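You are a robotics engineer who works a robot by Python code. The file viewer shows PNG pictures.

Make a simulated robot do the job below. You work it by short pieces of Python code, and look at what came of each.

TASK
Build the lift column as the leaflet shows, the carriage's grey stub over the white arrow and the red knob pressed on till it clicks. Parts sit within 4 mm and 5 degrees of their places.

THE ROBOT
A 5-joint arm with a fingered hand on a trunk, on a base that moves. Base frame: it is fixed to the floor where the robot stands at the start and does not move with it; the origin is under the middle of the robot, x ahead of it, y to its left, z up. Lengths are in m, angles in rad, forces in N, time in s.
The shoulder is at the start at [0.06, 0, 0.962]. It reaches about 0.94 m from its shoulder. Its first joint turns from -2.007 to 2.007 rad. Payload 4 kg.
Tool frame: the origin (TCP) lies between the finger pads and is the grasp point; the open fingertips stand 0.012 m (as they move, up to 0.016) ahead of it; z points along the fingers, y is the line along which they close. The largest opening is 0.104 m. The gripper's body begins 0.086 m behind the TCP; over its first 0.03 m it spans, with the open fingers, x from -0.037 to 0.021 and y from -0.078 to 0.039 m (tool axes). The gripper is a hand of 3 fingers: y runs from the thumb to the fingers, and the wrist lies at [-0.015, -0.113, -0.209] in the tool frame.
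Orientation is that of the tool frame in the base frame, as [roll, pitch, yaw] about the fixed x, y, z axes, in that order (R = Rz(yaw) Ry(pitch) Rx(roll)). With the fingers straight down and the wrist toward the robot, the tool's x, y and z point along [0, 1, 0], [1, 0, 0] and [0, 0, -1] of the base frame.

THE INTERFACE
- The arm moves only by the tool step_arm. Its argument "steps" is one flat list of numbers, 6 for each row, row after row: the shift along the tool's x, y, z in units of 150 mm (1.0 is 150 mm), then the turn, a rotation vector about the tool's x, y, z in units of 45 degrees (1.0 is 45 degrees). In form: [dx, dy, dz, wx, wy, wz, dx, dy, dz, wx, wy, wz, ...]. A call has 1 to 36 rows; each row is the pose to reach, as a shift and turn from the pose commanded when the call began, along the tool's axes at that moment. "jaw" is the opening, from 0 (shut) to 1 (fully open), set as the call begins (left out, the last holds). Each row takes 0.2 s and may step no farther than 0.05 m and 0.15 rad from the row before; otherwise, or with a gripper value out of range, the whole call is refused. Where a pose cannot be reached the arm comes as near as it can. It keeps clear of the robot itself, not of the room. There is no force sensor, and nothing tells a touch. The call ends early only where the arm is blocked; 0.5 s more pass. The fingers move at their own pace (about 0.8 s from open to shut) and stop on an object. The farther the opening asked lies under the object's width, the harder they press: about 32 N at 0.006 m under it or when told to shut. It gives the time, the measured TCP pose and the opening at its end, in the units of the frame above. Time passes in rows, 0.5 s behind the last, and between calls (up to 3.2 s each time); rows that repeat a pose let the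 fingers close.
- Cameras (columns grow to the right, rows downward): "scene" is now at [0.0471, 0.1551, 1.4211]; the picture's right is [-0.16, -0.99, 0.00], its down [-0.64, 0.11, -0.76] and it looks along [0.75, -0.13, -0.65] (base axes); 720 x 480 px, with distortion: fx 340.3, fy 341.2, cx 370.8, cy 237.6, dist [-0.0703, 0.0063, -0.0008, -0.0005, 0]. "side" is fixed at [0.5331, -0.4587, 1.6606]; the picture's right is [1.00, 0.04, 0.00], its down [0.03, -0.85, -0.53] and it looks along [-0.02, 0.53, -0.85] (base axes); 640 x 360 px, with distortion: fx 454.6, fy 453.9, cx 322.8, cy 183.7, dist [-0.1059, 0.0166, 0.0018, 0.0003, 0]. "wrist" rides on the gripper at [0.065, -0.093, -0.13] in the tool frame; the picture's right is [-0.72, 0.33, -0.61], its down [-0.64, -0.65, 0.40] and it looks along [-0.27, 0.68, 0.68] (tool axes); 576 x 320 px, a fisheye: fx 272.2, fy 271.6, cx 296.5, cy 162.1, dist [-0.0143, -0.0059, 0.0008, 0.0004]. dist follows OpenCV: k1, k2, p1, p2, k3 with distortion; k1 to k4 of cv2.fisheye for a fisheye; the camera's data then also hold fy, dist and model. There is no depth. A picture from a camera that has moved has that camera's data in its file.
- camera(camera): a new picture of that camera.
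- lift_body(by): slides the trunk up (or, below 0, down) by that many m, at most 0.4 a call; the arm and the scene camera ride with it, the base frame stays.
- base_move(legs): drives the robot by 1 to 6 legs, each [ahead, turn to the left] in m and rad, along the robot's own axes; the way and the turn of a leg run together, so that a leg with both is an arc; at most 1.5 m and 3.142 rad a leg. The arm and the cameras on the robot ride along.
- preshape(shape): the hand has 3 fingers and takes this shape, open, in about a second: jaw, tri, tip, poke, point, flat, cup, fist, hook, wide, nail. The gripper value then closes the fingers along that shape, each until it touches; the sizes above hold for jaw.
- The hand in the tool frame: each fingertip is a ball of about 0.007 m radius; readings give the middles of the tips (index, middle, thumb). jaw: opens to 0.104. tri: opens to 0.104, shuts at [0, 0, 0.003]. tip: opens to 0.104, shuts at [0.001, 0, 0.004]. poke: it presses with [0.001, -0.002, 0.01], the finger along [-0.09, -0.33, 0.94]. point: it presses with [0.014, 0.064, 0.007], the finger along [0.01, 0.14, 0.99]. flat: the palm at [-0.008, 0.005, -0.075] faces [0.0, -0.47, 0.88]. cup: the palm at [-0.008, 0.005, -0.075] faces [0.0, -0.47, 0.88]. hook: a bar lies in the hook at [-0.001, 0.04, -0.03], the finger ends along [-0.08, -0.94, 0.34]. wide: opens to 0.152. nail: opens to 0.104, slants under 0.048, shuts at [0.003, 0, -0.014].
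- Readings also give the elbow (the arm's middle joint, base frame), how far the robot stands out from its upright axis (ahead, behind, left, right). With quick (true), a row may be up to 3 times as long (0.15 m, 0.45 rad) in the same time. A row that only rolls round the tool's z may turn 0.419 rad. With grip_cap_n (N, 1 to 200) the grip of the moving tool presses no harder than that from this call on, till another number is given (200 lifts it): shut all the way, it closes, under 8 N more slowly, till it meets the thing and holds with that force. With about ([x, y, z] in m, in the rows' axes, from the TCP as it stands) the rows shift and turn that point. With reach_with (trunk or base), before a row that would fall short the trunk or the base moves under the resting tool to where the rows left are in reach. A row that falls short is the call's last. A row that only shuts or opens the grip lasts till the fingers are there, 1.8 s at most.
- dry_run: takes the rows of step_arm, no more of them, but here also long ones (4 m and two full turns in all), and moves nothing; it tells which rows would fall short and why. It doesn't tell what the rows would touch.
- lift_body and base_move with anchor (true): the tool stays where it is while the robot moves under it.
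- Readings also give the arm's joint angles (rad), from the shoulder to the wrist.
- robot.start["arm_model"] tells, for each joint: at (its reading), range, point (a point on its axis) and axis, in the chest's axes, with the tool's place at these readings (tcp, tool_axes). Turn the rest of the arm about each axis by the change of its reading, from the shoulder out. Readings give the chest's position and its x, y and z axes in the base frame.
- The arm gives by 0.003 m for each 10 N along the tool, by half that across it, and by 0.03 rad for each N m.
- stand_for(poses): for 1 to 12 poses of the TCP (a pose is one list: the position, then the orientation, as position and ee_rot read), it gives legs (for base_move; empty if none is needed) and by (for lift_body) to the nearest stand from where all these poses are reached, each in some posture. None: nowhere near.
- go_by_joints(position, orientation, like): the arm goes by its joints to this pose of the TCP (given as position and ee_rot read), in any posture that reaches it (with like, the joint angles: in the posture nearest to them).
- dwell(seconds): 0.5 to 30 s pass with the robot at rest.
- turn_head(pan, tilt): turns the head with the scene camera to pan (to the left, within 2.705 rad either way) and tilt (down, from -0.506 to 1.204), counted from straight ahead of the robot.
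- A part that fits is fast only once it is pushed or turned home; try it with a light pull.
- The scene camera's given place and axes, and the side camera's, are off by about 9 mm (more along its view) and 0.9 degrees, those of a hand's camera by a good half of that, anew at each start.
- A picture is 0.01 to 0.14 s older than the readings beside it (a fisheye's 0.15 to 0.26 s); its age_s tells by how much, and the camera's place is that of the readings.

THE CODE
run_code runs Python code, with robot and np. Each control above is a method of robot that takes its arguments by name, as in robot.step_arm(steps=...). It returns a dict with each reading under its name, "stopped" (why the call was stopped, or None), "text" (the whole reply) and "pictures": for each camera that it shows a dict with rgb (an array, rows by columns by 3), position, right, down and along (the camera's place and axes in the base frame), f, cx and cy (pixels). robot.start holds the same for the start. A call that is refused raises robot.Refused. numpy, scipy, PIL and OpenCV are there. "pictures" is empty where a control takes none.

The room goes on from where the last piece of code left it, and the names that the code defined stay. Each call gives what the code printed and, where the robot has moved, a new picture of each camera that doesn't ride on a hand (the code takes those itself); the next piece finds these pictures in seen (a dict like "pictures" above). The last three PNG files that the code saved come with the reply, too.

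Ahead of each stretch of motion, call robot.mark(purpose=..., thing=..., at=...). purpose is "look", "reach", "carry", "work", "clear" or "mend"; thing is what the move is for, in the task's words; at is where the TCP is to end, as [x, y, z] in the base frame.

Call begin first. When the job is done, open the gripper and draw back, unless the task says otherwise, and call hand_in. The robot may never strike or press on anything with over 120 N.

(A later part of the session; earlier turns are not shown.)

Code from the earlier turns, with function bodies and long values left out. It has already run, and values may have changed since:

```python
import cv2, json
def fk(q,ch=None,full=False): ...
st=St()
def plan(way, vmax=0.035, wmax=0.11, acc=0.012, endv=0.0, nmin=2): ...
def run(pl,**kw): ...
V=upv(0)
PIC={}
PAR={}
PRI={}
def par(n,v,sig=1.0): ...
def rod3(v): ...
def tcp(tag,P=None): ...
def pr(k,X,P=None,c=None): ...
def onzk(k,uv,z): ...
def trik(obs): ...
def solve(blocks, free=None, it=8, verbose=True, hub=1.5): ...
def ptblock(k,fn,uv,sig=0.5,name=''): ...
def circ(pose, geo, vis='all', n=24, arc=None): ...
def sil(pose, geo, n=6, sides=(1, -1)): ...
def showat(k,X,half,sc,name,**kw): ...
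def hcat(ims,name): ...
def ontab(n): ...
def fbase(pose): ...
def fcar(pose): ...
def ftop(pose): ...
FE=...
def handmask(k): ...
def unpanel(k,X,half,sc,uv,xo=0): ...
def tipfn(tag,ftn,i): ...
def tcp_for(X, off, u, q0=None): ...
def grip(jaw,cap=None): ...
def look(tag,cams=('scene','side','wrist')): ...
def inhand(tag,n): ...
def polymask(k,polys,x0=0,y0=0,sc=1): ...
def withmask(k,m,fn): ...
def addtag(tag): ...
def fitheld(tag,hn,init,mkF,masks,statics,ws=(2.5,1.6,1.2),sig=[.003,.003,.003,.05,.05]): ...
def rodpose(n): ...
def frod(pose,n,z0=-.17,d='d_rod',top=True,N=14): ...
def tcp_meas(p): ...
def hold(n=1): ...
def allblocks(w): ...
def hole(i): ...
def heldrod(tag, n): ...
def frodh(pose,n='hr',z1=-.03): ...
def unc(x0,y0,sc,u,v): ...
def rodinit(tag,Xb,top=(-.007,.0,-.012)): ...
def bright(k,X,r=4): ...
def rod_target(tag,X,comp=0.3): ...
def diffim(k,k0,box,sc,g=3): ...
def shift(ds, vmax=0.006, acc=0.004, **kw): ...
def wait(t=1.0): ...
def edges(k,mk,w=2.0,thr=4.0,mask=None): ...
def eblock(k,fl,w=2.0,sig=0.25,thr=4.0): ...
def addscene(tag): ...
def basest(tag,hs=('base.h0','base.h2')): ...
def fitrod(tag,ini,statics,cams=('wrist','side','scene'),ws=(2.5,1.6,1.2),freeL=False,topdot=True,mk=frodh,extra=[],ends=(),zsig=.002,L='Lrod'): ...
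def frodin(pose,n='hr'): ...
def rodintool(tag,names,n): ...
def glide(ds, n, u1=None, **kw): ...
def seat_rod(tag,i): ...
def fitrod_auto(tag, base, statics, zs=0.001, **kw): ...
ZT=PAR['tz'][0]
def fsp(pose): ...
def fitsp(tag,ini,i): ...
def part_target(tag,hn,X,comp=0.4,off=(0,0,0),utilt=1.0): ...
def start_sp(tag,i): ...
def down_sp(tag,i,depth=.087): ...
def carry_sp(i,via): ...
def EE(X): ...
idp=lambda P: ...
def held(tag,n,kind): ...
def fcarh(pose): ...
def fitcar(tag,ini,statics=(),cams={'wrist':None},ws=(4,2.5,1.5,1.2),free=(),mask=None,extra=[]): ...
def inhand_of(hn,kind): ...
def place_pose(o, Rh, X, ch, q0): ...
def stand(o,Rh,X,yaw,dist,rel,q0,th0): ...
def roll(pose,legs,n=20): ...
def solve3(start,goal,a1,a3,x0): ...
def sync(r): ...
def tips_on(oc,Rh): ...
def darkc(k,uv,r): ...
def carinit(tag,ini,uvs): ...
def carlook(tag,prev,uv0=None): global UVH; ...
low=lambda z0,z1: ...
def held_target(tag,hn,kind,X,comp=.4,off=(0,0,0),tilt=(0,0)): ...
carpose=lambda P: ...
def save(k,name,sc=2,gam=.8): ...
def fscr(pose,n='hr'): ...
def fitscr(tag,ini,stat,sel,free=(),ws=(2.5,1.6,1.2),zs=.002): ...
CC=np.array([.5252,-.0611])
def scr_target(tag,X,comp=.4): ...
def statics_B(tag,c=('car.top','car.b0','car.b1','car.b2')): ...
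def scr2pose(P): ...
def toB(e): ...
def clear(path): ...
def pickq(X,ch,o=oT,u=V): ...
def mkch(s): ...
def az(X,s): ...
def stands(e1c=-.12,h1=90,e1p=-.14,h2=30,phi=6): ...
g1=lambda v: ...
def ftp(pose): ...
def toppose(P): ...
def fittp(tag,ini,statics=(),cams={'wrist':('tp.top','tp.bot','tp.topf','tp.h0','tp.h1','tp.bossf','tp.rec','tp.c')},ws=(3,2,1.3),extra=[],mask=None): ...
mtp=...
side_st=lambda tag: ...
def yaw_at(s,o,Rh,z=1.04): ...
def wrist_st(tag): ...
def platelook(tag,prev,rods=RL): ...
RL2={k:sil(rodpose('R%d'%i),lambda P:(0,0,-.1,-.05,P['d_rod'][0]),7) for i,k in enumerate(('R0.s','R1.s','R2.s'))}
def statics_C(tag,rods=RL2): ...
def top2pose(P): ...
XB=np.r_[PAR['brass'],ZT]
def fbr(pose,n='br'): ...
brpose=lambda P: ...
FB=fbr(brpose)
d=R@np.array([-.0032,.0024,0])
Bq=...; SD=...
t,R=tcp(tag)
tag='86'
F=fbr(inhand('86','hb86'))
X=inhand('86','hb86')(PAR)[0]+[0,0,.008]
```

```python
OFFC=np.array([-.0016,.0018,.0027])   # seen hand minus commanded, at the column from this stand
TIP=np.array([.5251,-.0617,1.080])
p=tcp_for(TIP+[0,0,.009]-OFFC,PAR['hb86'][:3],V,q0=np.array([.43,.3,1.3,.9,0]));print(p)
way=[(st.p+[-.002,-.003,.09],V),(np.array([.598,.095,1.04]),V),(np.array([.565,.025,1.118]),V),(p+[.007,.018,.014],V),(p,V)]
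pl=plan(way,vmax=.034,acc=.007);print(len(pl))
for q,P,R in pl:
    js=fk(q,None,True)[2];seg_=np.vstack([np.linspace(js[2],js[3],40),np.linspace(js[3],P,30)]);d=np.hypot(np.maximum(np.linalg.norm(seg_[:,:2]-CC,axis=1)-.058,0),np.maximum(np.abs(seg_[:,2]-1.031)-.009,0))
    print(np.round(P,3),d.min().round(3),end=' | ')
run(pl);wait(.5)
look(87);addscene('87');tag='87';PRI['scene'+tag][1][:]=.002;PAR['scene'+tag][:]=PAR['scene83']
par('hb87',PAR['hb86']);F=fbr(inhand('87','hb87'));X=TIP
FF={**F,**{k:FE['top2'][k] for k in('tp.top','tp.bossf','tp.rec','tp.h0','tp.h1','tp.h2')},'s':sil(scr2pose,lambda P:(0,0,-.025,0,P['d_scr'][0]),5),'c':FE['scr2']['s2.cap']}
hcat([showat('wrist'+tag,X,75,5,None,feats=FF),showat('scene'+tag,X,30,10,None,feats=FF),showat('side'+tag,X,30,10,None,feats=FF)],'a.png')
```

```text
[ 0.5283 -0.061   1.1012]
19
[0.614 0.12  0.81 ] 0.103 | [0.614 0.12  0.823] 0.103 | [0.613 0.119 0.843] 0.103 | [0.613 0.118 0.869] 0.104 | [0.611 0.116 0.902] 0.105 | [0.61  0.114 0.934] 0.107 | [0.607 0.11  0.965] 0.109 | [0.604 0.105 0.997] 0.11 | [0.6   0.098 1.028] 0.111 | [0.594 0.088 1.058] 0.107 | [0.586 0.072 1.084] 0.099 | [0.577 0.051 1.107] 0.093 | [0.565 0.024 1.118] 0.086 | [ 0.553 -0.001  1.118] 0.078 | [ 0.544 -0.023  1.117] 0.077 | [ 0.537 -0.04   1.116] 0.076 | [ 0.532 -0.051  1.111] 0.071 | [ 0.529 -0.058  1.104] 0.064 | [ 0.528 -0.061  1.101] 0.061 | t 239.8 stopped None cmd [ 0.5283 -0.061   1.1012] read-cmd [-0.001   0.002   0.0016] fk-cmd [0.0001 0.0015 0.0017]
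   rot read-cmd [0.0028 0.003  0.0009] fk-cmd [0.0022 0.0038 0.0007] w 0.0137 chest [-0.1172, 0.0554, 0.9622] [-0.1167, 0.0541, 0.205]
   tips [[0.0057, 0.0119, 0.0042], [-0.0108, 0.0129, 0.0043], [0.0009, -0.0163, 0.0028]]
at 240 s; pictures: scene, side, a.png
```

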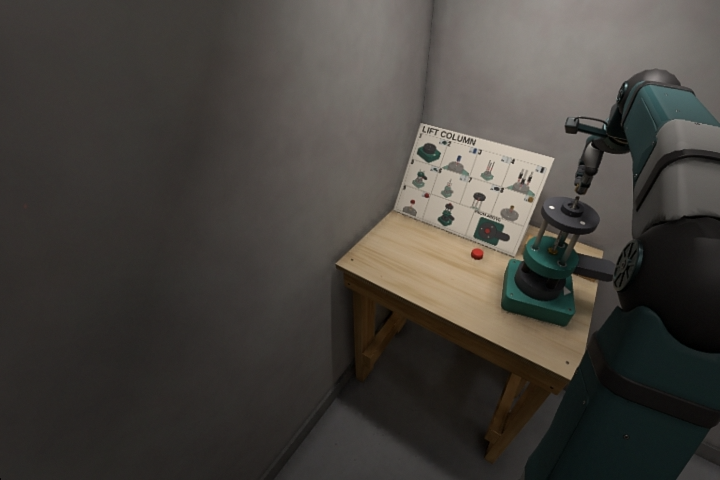

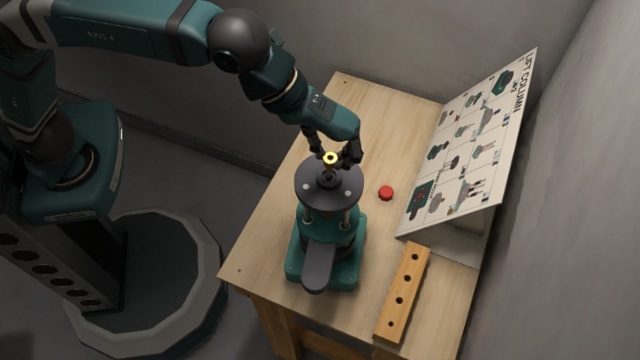

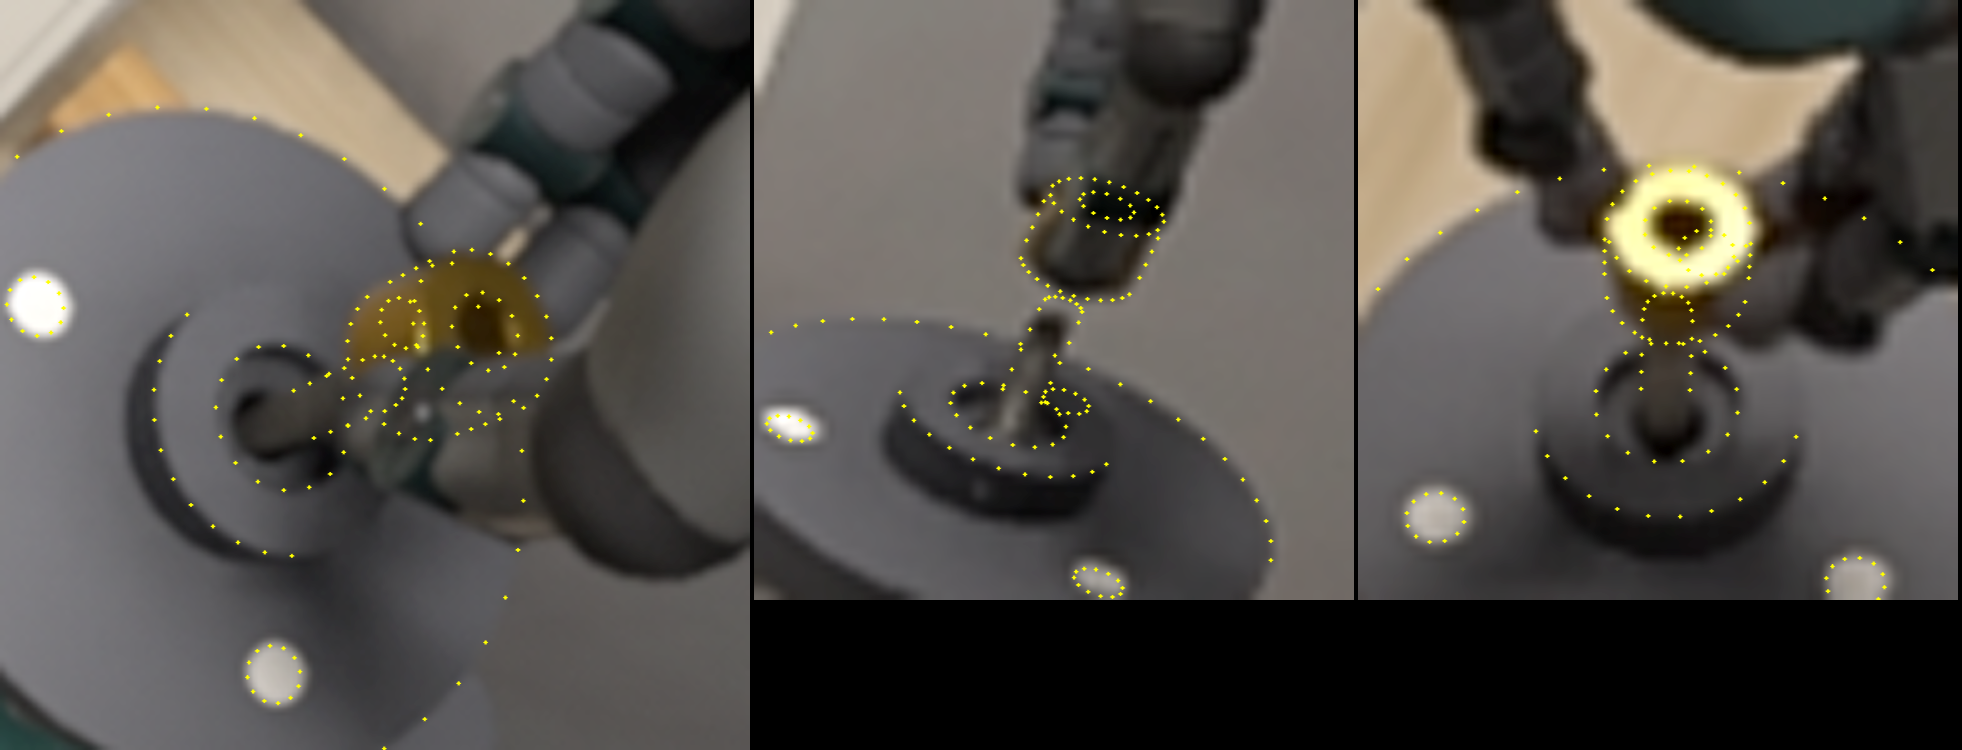

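```python
par('scr3',[.5249,-.0617,1.080,0,0],[.002,.002,.001,.005,.005])
def scr3pose(P):
    v=P['scr3'];return v[:3],rod3([v[3],v[4],0])
ssil=lambda a,b,n=5:{'s':sil(scr3pose,lambda P:(0,0,a,b,P['d_scr'][0]),n)}
mbr=polymask('wrist86',[[(255,560),(300,510),(380,480),(470,455),(520,480),(660,470),(760,240),(900,100),(900,900),(560,830),(255,680)]],237,168,9)
T2=lambda *ks:{k:FE['top2'][k] for k in ks}
def statics_D(tag):
    return [('scene'+tag,{k:RL2[k] for k in('R0.s','R2.s')}),('scene'+tag,T2('tp.top','tp.bot','tp.h0','tp.h2','tp.bossf')),('scene'+tag,FE['leaf']),
            ('side'+tag,T2('tp.topf','tp.h1','tp.h2','tp.bossf','tp.bot')),('side'+tag,{k:FE['car2'][k] for k in('car.s1','car.s-1','car.end')})]
def fitbr(tag,ini,free=('scr3',),scr=True,wsel=('br.topb','br.sil','br.in','br.bot','br.topf')):
    hn='hb'+tag;par(hn,ini,[.001,.001,.0007,.03,.03]);pose=inhand(tag,hn);F=fbr(pose)
    t=pose(PAR)[0]
    for w in(2,1.5,1.2):
        Bq=[b for k,fl in statics_D(tag) for b in eblock(k,fl,w)]
        m=np.zeros((320,576),np.uint8);tt,R=pose(PAR);a=np.linspace(0,2*np.pi,40)
        cv2.fillConvexPoly(m,cv2.convexHull(np.round(np.vstack([pr('wrist'+tag,tt+(R@np.c_[.0125*np.cos(a),.0125*np.sin(a),z+0*a].T).T) for z in(0,.0157)])).astype(np.int32)),1)
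        mm=(m>0)|mbr|polymask('wrist87',[[(395,215),(470,90),(750,0),(750,400),(560,340),(430,265)]],*(np.round(pr('wrist87',TIP)[0])-75),5)
        Bq+=withmask('wrist'+tag,mm,lambda:eblock('wrist'+tag,T2('tp.top','tp.bot','tp.topf','tp.h0','tp.h2','tp.bossf','tp.rec'),w,thr=3))
        Bq+=withmask('wrist'+tag,mbr,lambda:eblock('wrist'+tag,{k:F[k] for k in wsel},w,thr=3))
        Bq+=eblock('side'+tag,{k:F[k] for k in('br.in','br.topb','br.topf')},w)
        if scr:
            Bq+=withmask('wrist'+tag,mm,lambda:eblock('wrist'+tag,ssil(-.032,-.008,7),w,thr=2))+eblock('scene'+tag,ssil(-.022,-.005),w,thr=3)+eblock('side84',ssil(-.02,-.006),w,thr=3)+eblock('side84',T2('tp.top','tp.topf','tp.h0','tp.h1','tp.h2','tp.bossf','tp.bot'),w)
            Bq.append(ptblock('side84',lambda P:scr3pose(P)[0],bright('side84',scr3pose(PAR)[0],3),.2,'tip'))
        SD=solve(Bq,free=[hn,'tcp'+tag,'scene'+tag,'side'+tag]+list(free),it=4,verbose=False)
    t,R=pose(PAR);print(hn,PAR[hn],'+-',SD[hn],[(n,PAR[n],SD[n]) for n in free],'\n bottom',t,'axis',R[:,2],'off tip',t-PAR['scr3'][:3],'tcp-cmd',tcp(tag)[0]-PIC['wrist'+tag]['cmd'][0],'rms',[round(float(np.sqrt(np.mean(f(PAR)**2))),2) for n,f in Bq])
    X=t;hcat([showat('wrist'+tag,X,50,8,None,gam=.6),showat('scene'+tag,X,20,14,None,gam=.6),showat('side'+tag,X,20,14,None,gam=.6)],'a.png')
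    return t,R
par('top2',PAR['top2'].copy(),[.0005]*3+[.004]*3)
tb,Rb=fitbr('87',PAR['hb86'],free=('scr3','top2'))
```

```text
hb87 [-0.0032 -0.0003  0.0154 -0.0096  0.0065] +- [0.0001 0.0002 0.0002 0.0135 0.0093] [('scr3', array([ 0.5248, -0.061 ,  1.0786,  0.0021, -0.0015]), array([0.0002, 0.0003, 0.0006, 0.0049, 0.0048])), ('top2', array([ 0.5251, -0.0612,  1.0228, -0.0032, -0.0006, -1.7123]), array([0.0001, 0.0001, 0.0002, 0.0017, 0.0017, 0.0018]))] 
 bottom [ 0.5264 -0.062   1.0883] axis [-0.0069 -0.0044  1.    ] off tip [ 0.0016 -0.001   0.0098] tcp-cmd [-0.0008  0.0021  0.0026] rms [0.63, 0.54, 0.32, 0.88, 1.39, 1.02, 1.22, 1.0, 1.05, 1.66, 1.16, 0.57, 0.68]
at 240 s; pictures: a.png
```

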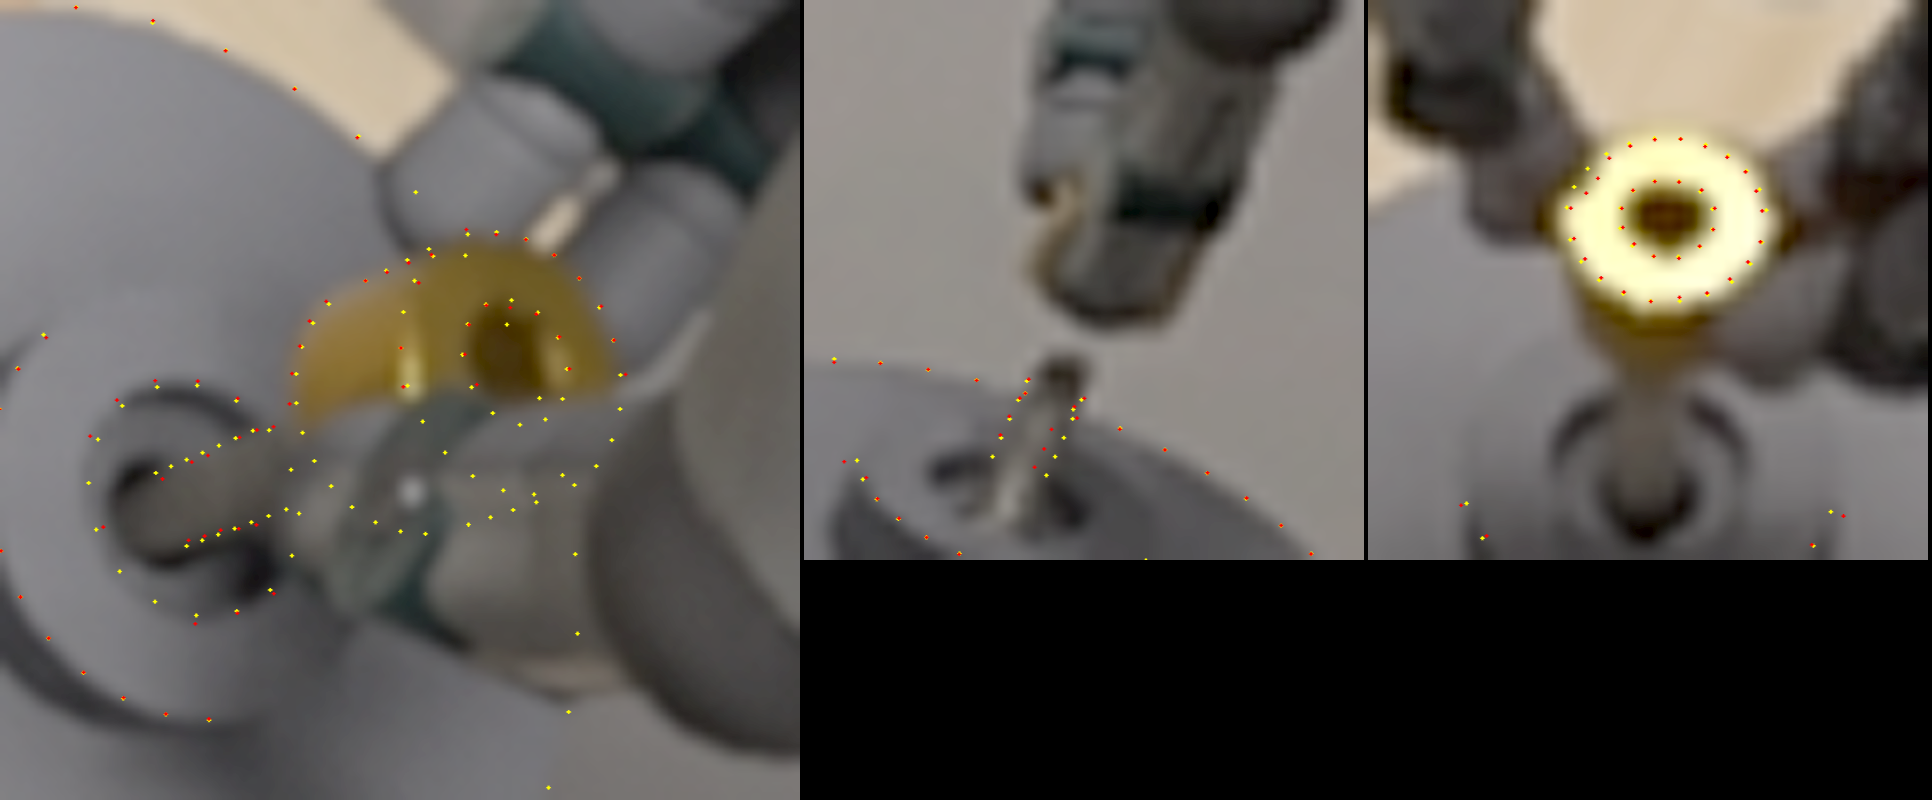

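```python
glide([[-.0011,.0008,-.007]],4);wait(.5)
look(88);addscene('88');tag='88';PRI['scene'+tag][1][:]=.002;PAR['scene'+tag][:]=PAR['scene87']
par('scr3',PAR['scr3'].copy(),[.0004,.0004,.001,.004,.004])
tb,Rb=fitbr('88',PAR['hb87'],free=('scr3',))
```

```text
t 241.6 stopped None cmd [ 0.5272 -0.0602  1.0942] read-cmd [-0.0006  0.0014  0.0026] fk-cmd [-0.0004 -0.0002  0.0026]
   rot read-cmd [0.0006 0.0025 0.0001] fk-cmd [ 0.0007  0.0031 -0.0005] w 0.0134 chest [-0.1171, 0.0555, 0.9622] [-0.1167, 0.0541, 0.205]
   tips [[0.0068, 0.012, 0.004], [-0.0109, 0.0117, 0.0038], [0.0009, -0.0163, 0.0028]]
hb88 [-0.0028 -0.0003  0.0155 -0.0002  0.0246] +- [0.0002 0.0002 0.0002 0.0135 0.0103] [('scr3', array([ 0.5249, -0.0608,  1.078 ,  0.0036, -0.0027]), array([0.0002, 0.0002, 0.0006, 0.0039, 0.0039]))] 
 bottom [ 0.5247 -0.0619  1.0818] axis [-0.0021 -0.0247  0.9997] off tip [-0.0002 -0.0011  0.0038] tcp-cmd [-0.0015  0.001   0.0031] rms [0.64, 0.56, 0.34, 0.86, 1.39, 0.84, 1.05, 0.87, 0.73, 1.34, 1.22, 0.57, 0.33]
at 242 s; pictures: scene, side, a.png
```

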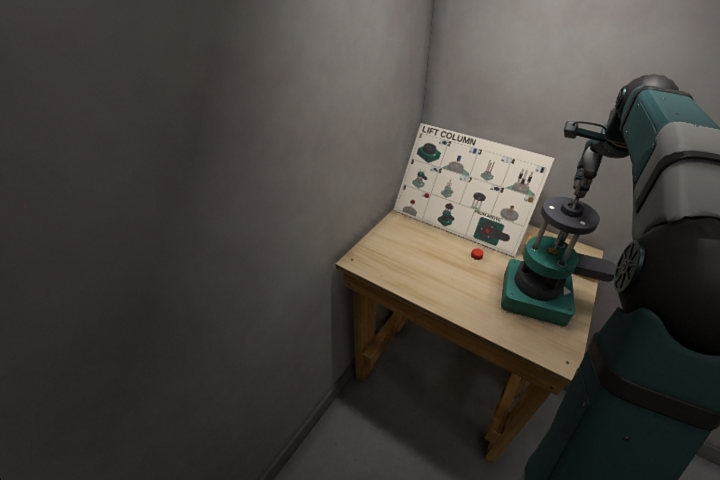

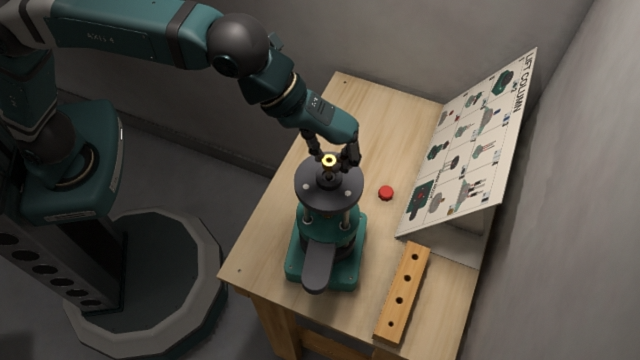

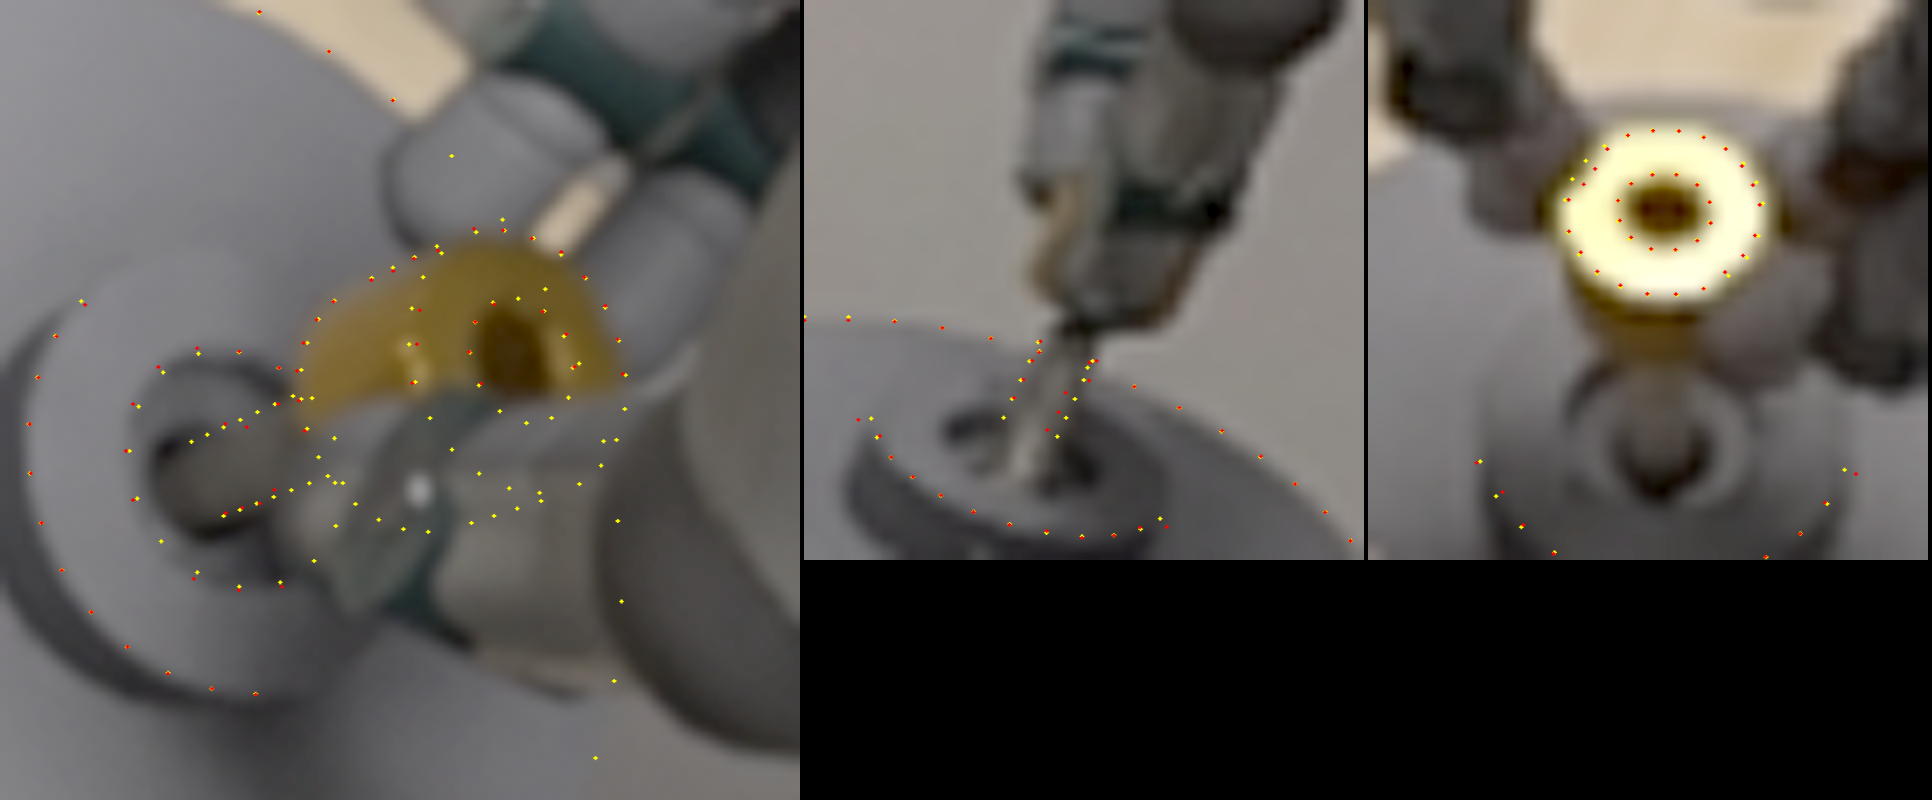

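```python
d=np.array([.0001,.0005,0])
shift([d+[0,0,-.0015],d+[0,0,-.008],d+[0,0,-.016]],vmax=.0025,acc=.0015);wait(.5)
look(89);addscene('89');tag='89';PRI['scene'+tag][1][:]=.002;PAR['scene'+tag][:]=PAR['scene88']
tb,Rb=fitbr('89',PAR['hb88'],free=(),scr=False,wsel=('br.topb','br.sil','br.bot','br.topf'))
```

```text
t 243.9 stopped None cmd [ 0.5273 -0.0597  1.0782] read-cmd [-0.002   0.0023  0.0015] fk-cmd [-0.001   0.0007  0.0021]
   rot read-cmd [ 0.0009  0.0035 -0.0008] fk-cmd [ 0.0021  0.0038 -0.001 ] w 0.0134 chest [-0.1172, 0.0555, 0.9622] [-0.1167, 0.0541, 0.205]
   tips [[0.0068, 0.012, 0.004], [-0.0109, 0.0117, 0.0038], [0.0009, -0.0163, 0.0028]]
hb89 [-0.0031 -0.0001  0.0159 -0.0067 -0.0039] +- [0.0001 0.0002 0.0002 0.0142 0.0103] [] 
 bottom [ 0.5242 -0.0608  1.0656] axis [-0.0024  0.0036  1.    ] off tip [-0.0006 -0.     -0.0123] tcp-cmd [-0.0022  0.0018  0.0033] rms [0.6, 0.57, 0.33, 0.9, 1.4, 0.89, 1.1, 1.09]
at 244 s; pictures: scene, side, a.png
```

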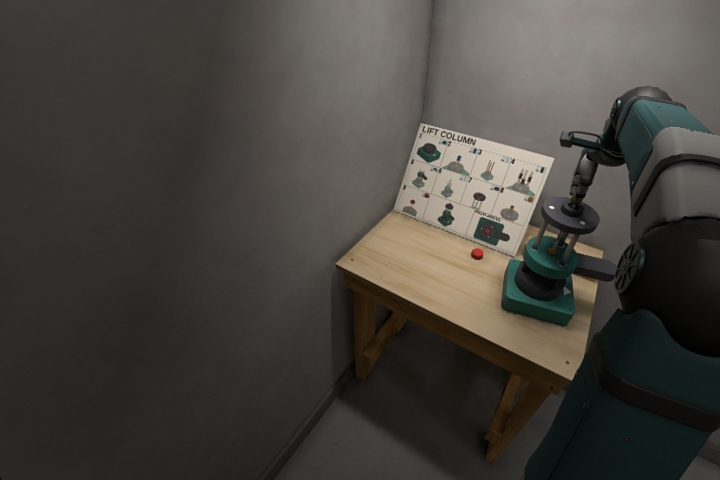

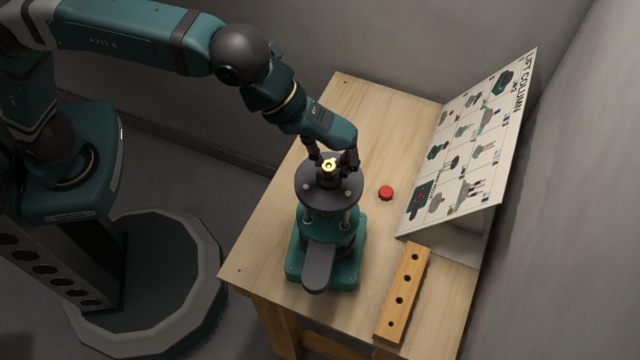

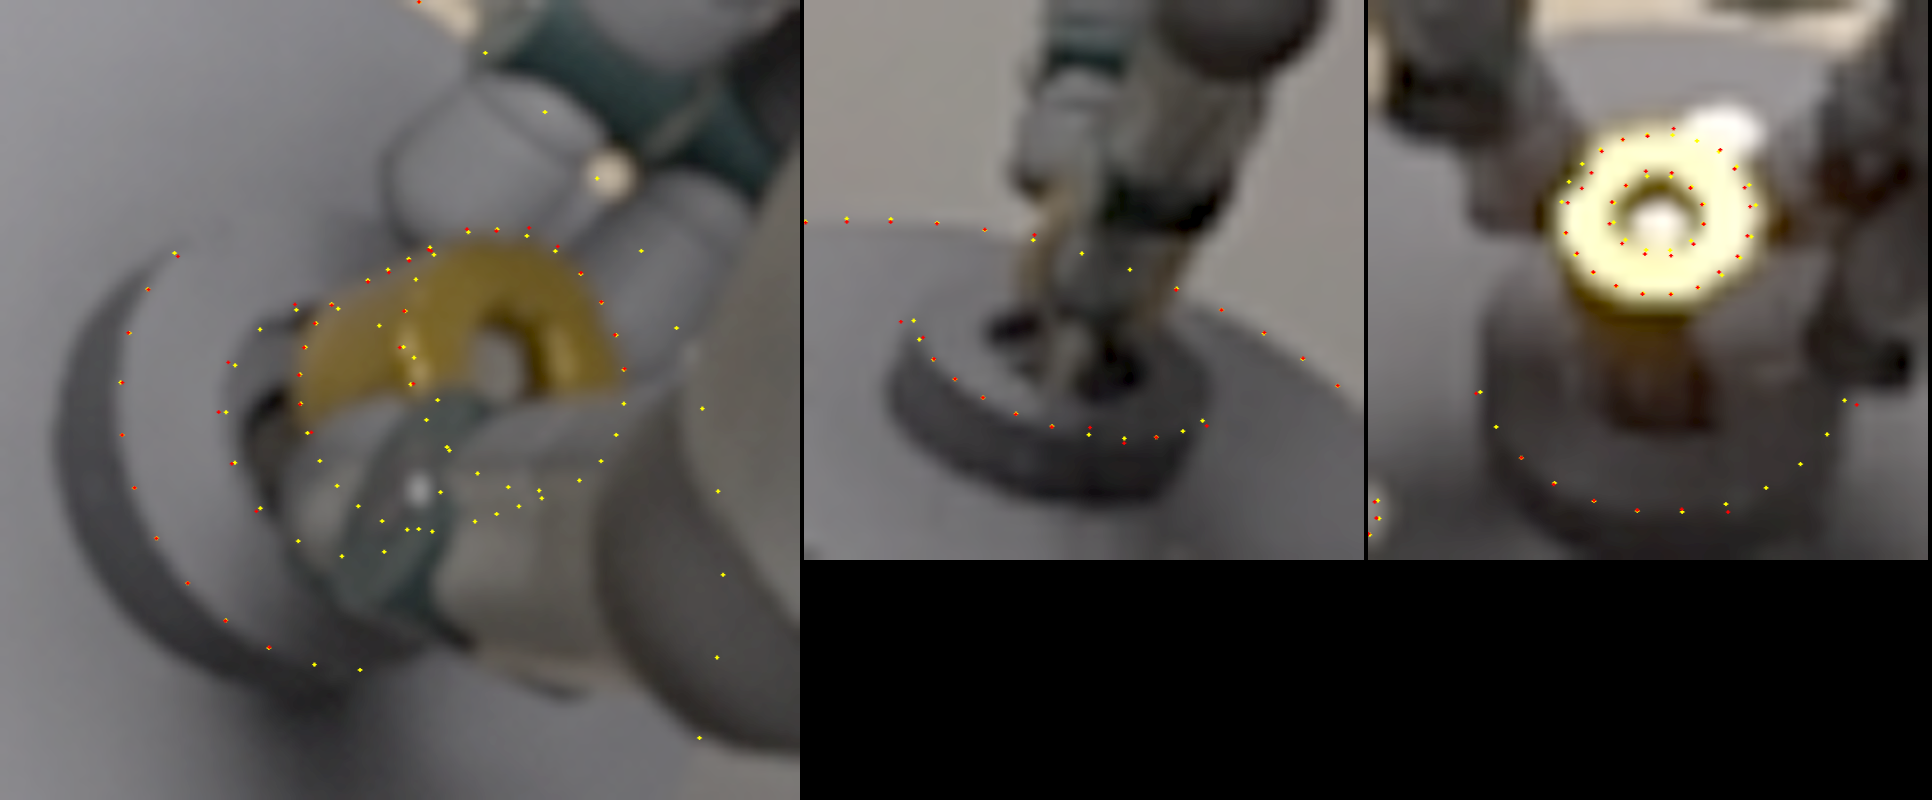

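```python
d=np.array([.0007,-.0003,0])
shift([d+[0,0,-.005],d+[0,0,-.017]],vmax=.003,acc=.0015);wait(.5)
look(90);addscene('90');tag='90';PRI['scene'+tag][1][:]=.002;PAR['scene'+tag][:]=PAR['scene89']
tb,Rb=fitbr('90',PAR['hb89'],free=(),scr=False,wsel=('br.topb','br.sil','br.topf'))
```

```text
t 246.5 stopped None cmd [ 0.528  -0.06    1.0612] read-cmd [-0.0012  0.0005  0.0037] fk-cmd [-0.0009  0.0007  0.0038]
   rot read-cmd [ 0.0006  0.0025 -0.0006] fk-cmd [0.0005 0.0022 0.0008] w 0.0136 chest [-0.1174, 0.0555, 0.9623] [-0.1167, 0.0541, 0.205]
   tips [[0.0068, 0.012, 0.004], [-0.0118, 0.0118, 0.0044], [0.0013, -0.0154, 0.0027]]
hb90 [-0.0035 -0.0007  0.0152  0.0016 -0.0289] +- [0.0002 0.0003 0.0002 0.015  0.0113] [] 
 bottom [ 0.5242 -0.0616  1.0502] axis [0.0126 0.0277 0.9995] off tip [-0.0007 -0.0008 -0.0278] tcp-cmd [-0.0023  0.0017  0.0042] rms [0.81, 0.62, 0.32, 0.94, 1.47, 0.66, 1.04, 0.78]
at 247 s; pictures: scene, side, a.png
```

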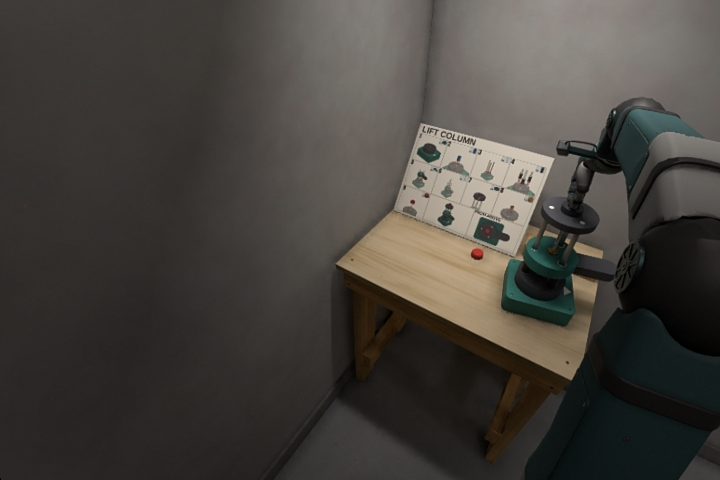

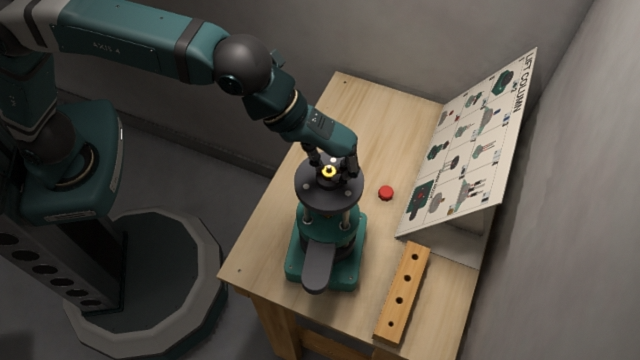

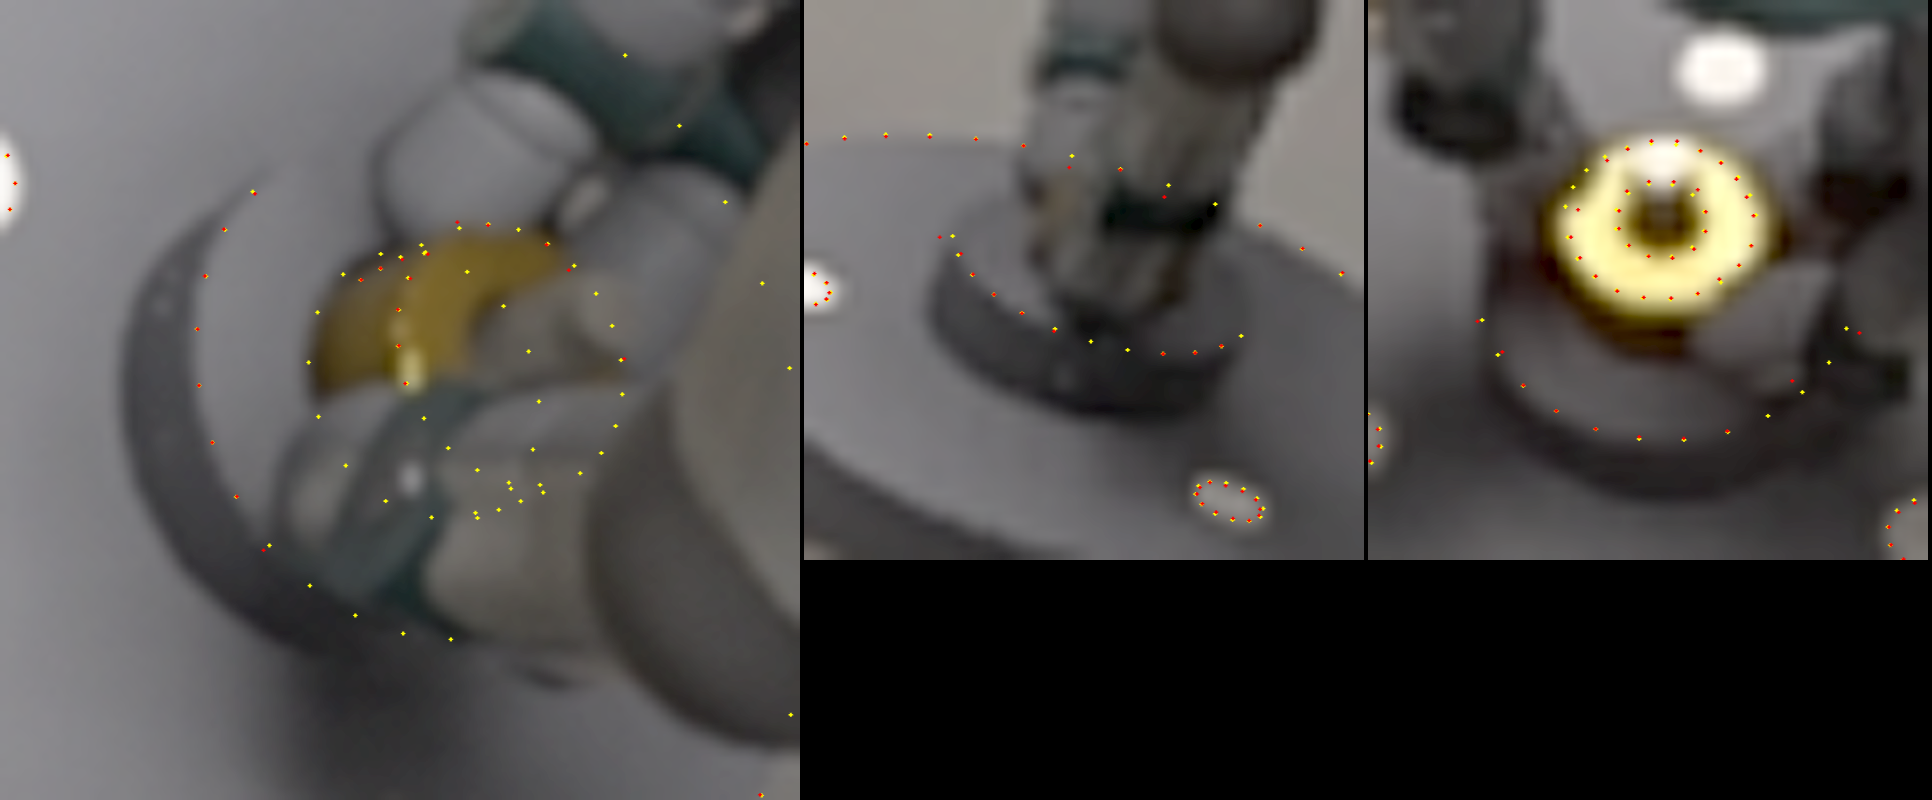

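```python
robot.mark(purpose='clear',thing='brass collar',at=[.528,-.058,1.11])
glide([[0,0,.002]],3,jaw=.46);wait(.5)
look(91);addscene('91');tag='91';PRI['scene'+tag][1][:]=.002;PAR['scene'+tag][:]=PAR['scene90']
par('br2',[.5249,-.0612,1.0457,0,0],[.001,.001,.004,.02,.02])
def br2pose(P):
    v=P['br2'];return v[:3],rod3([v[3],v[4],0])
FE['br2']=fbr(br2pose);X=np.r_[CC,1.06]
FF={**{k:FE['br2'][k] for k in('br.topb','br.topf','br.in')},**T2('tp.bossf')}
hcat([showat('wrist'+tag,X,50,8,None,gam=.6,feats=FF),showat('scene'+tag,X,20,14,None,gam=.6,feats=FF),showat('side'+tag,X,20,14,None,gam=.6,feats=FF)],'a.png')
```

```text
t 248.7 stopped None cmd [ 0.528  -0.06    1.0632] read-cmd [-0.0011  0.0008  0.0019] fk-cmd [-0.001   0.0008  0.0017]
   rot read-cmd [ 0.0006  0.0025 -0.0006] fk-cmd [ 0.0019  0.0028 -0.0008] w 0.0485 chest [-0.1172, 0.0555, 0.9622] [-0.1167, 0.0541, 0.205]
   tips [[0.0069, 0.0307, 0.0028], [-0.0109, 0.0311, 0.0037], [0.0001, -0.032, 0.0029]]
at 249 s; pictures: scene, side, a.png
```

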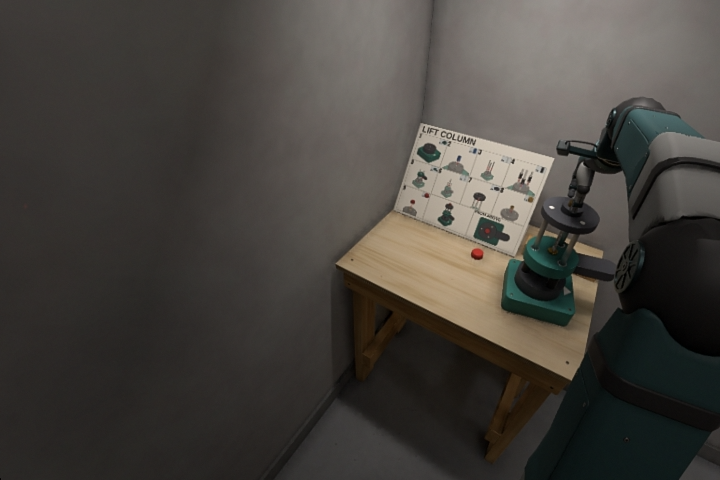

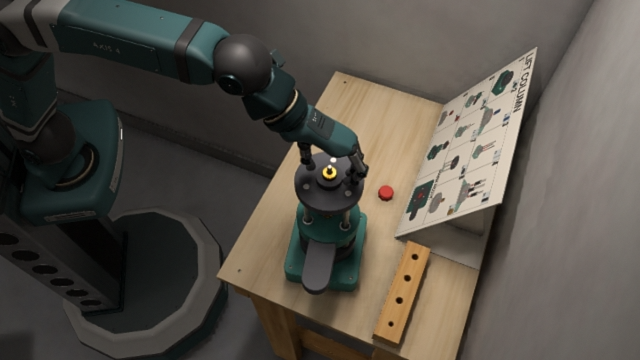

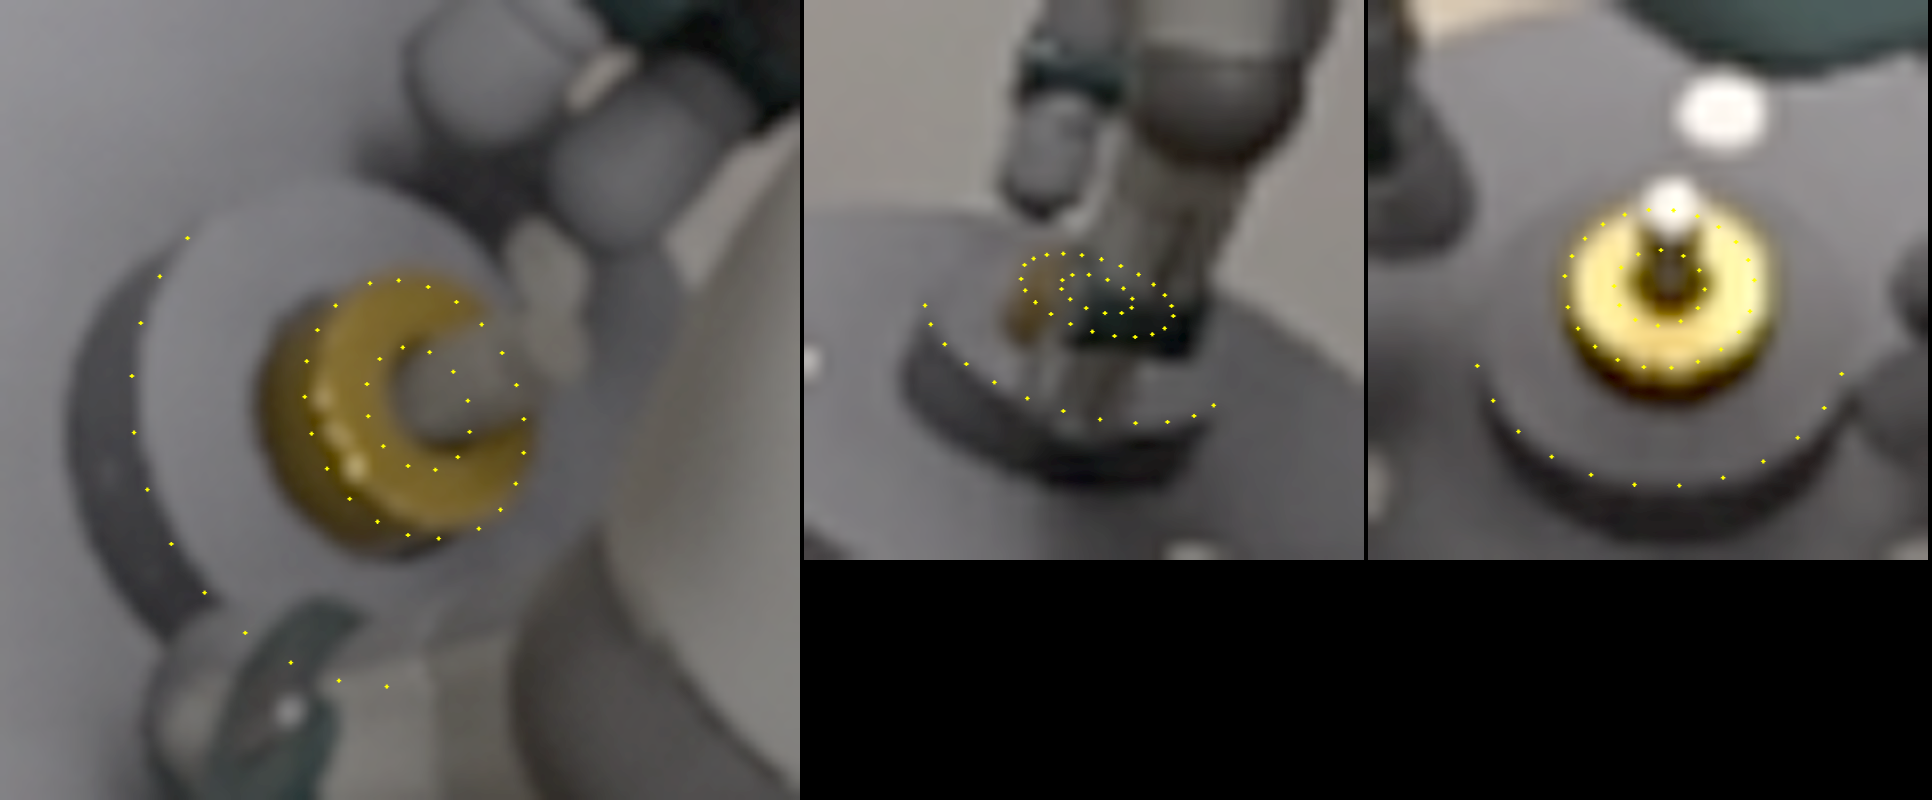

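```python
tag='91'
x0,y0=np.round(pr('wrist91',X)[0])-50
m91=polymask('wrist91',[[(140,720),(170,630),(320,590),(370,620),(510,620),(600,520),(640,380),(680,260),(540,220),(490,160),(390,100),(400,0),(800,0),(800,800),(200,800)],[(420,340),(500,290),(500,220),(590,220),(590,400),(450,440)]],x0,y0,8)|PIC['wrist91']['mask']
for w in(2.5,1.6,1.2):
    Bq=[b for k,fl in statics_D(tag) for b in eblock(k,fl,w)]
    Bq+=withmask('wrist'+tag,m91,lambda:eblock('wrist'+tag,T2('tp.top','tp.bot','tp.topf','tp.h0','tp.h2','tp.bossf','tp.bossb','tp.bossl'),w,thr=3))
    Bq+=withmask('wrist'+tag,m91,lambda:eblock('wrist'+tag,{k:FE['br2'][k] for k in('br.topb','br.topf')},w,thr=3))
    Bq+=eblock('side'+tag,{k:FE['br2'][k] for k in('br.topb','br.topf')},w)
    SD=solve(Bq,free=['br2','tcp'+tag,'scene'+tag,'side'+tag],it=4,verbose=False)
print(PAR['br2'],SD['br2'],'top',PAR['br2'][2]+PAR['d_br'][1],'boss top',PAR['top2'][2]+PAR['d_tp'][4],[round(float(np.sqrt(np.mean(f(PAR)**2))),2) for n,f in Bq])
t,R=tcp(tag);print(t-st.p)
print('tip',trik([('wrist91',np.array(unc(x0,y0,8,548,328))),('side91',bright('side91',PAR['scr3'][:3],2))]))
FF={'c':circ(scr3pose,lambda P:(0,0,0,.0035),'all',12),**ssil(-.015,-.001)}
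hcat([showat('wrist'+tag,X,40,12,None,gam=.6),showat('wrist'+tag,X,40,12,None,gam=.6,feats=FF)],'a.png')
# the recess's depth again from the pictures of the held plate
for tg in('77','79','80'):
    par('d_tp',PAR['d_tp'].copy(),[1e-5]*4+[.0005,.001,.003,.001]);F=ftp(held(tg,'ht'+tg,'tp'));F['tp.rec']=circ(held(tg,'ht'+tg,'tp'),lambda P:(0,0,P['d_tp'][4],P['d_tp'][5]),'back',10);old=PAR['d_tp'].copy()
    Bq=eblock('side'+tg,{k:F[k] for k in('tp.rec','tp.recb','tp.c','tp.bossf')},1.5)+withmask('wrist'+tg,mtp,lambda:eblock('wrist'+tg,{k:F[k] for k in('tp.rec','tp.recb','tp.c','tp.bossf')},1.5,thr=3))
    solve(Bq,free=['d_tp'],it=4,verbose=False);print(tg,PAR['d_tp']);PAR['d_tp'][:]=old
```

```text
[ 0.5255 -0.0613  1.0465 -0.0103 -0.0144] [0.0002 0.0002 0.0002 0.0125 0.013 ] top 1.0621747790529632 boss top 1.0534705682565182 [0.54, 0.55, 0.32, 0.84, 1.41, 0.61, 0.63, 0.69]
[-0.0024  0.002   0.0024]
tip (array([ 0.5255, -0.0609,  1.0782]), [array([0. , 0.2]), array([ 0.1, -0. ])])
77 [0.0582 0.0165 0.0048 0.0221 0.0307 0.0117 0.0228 0.0065]
79 [0.0582 0.0165 0.0048 0.0221 0.0306 0.0117 0.023  0.0066]
80 [0.0582 0.0165 0.0048 0.0221 0.0306 0.0117 0.0229 0.0066]
at 249 s; pictures: a.png
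```

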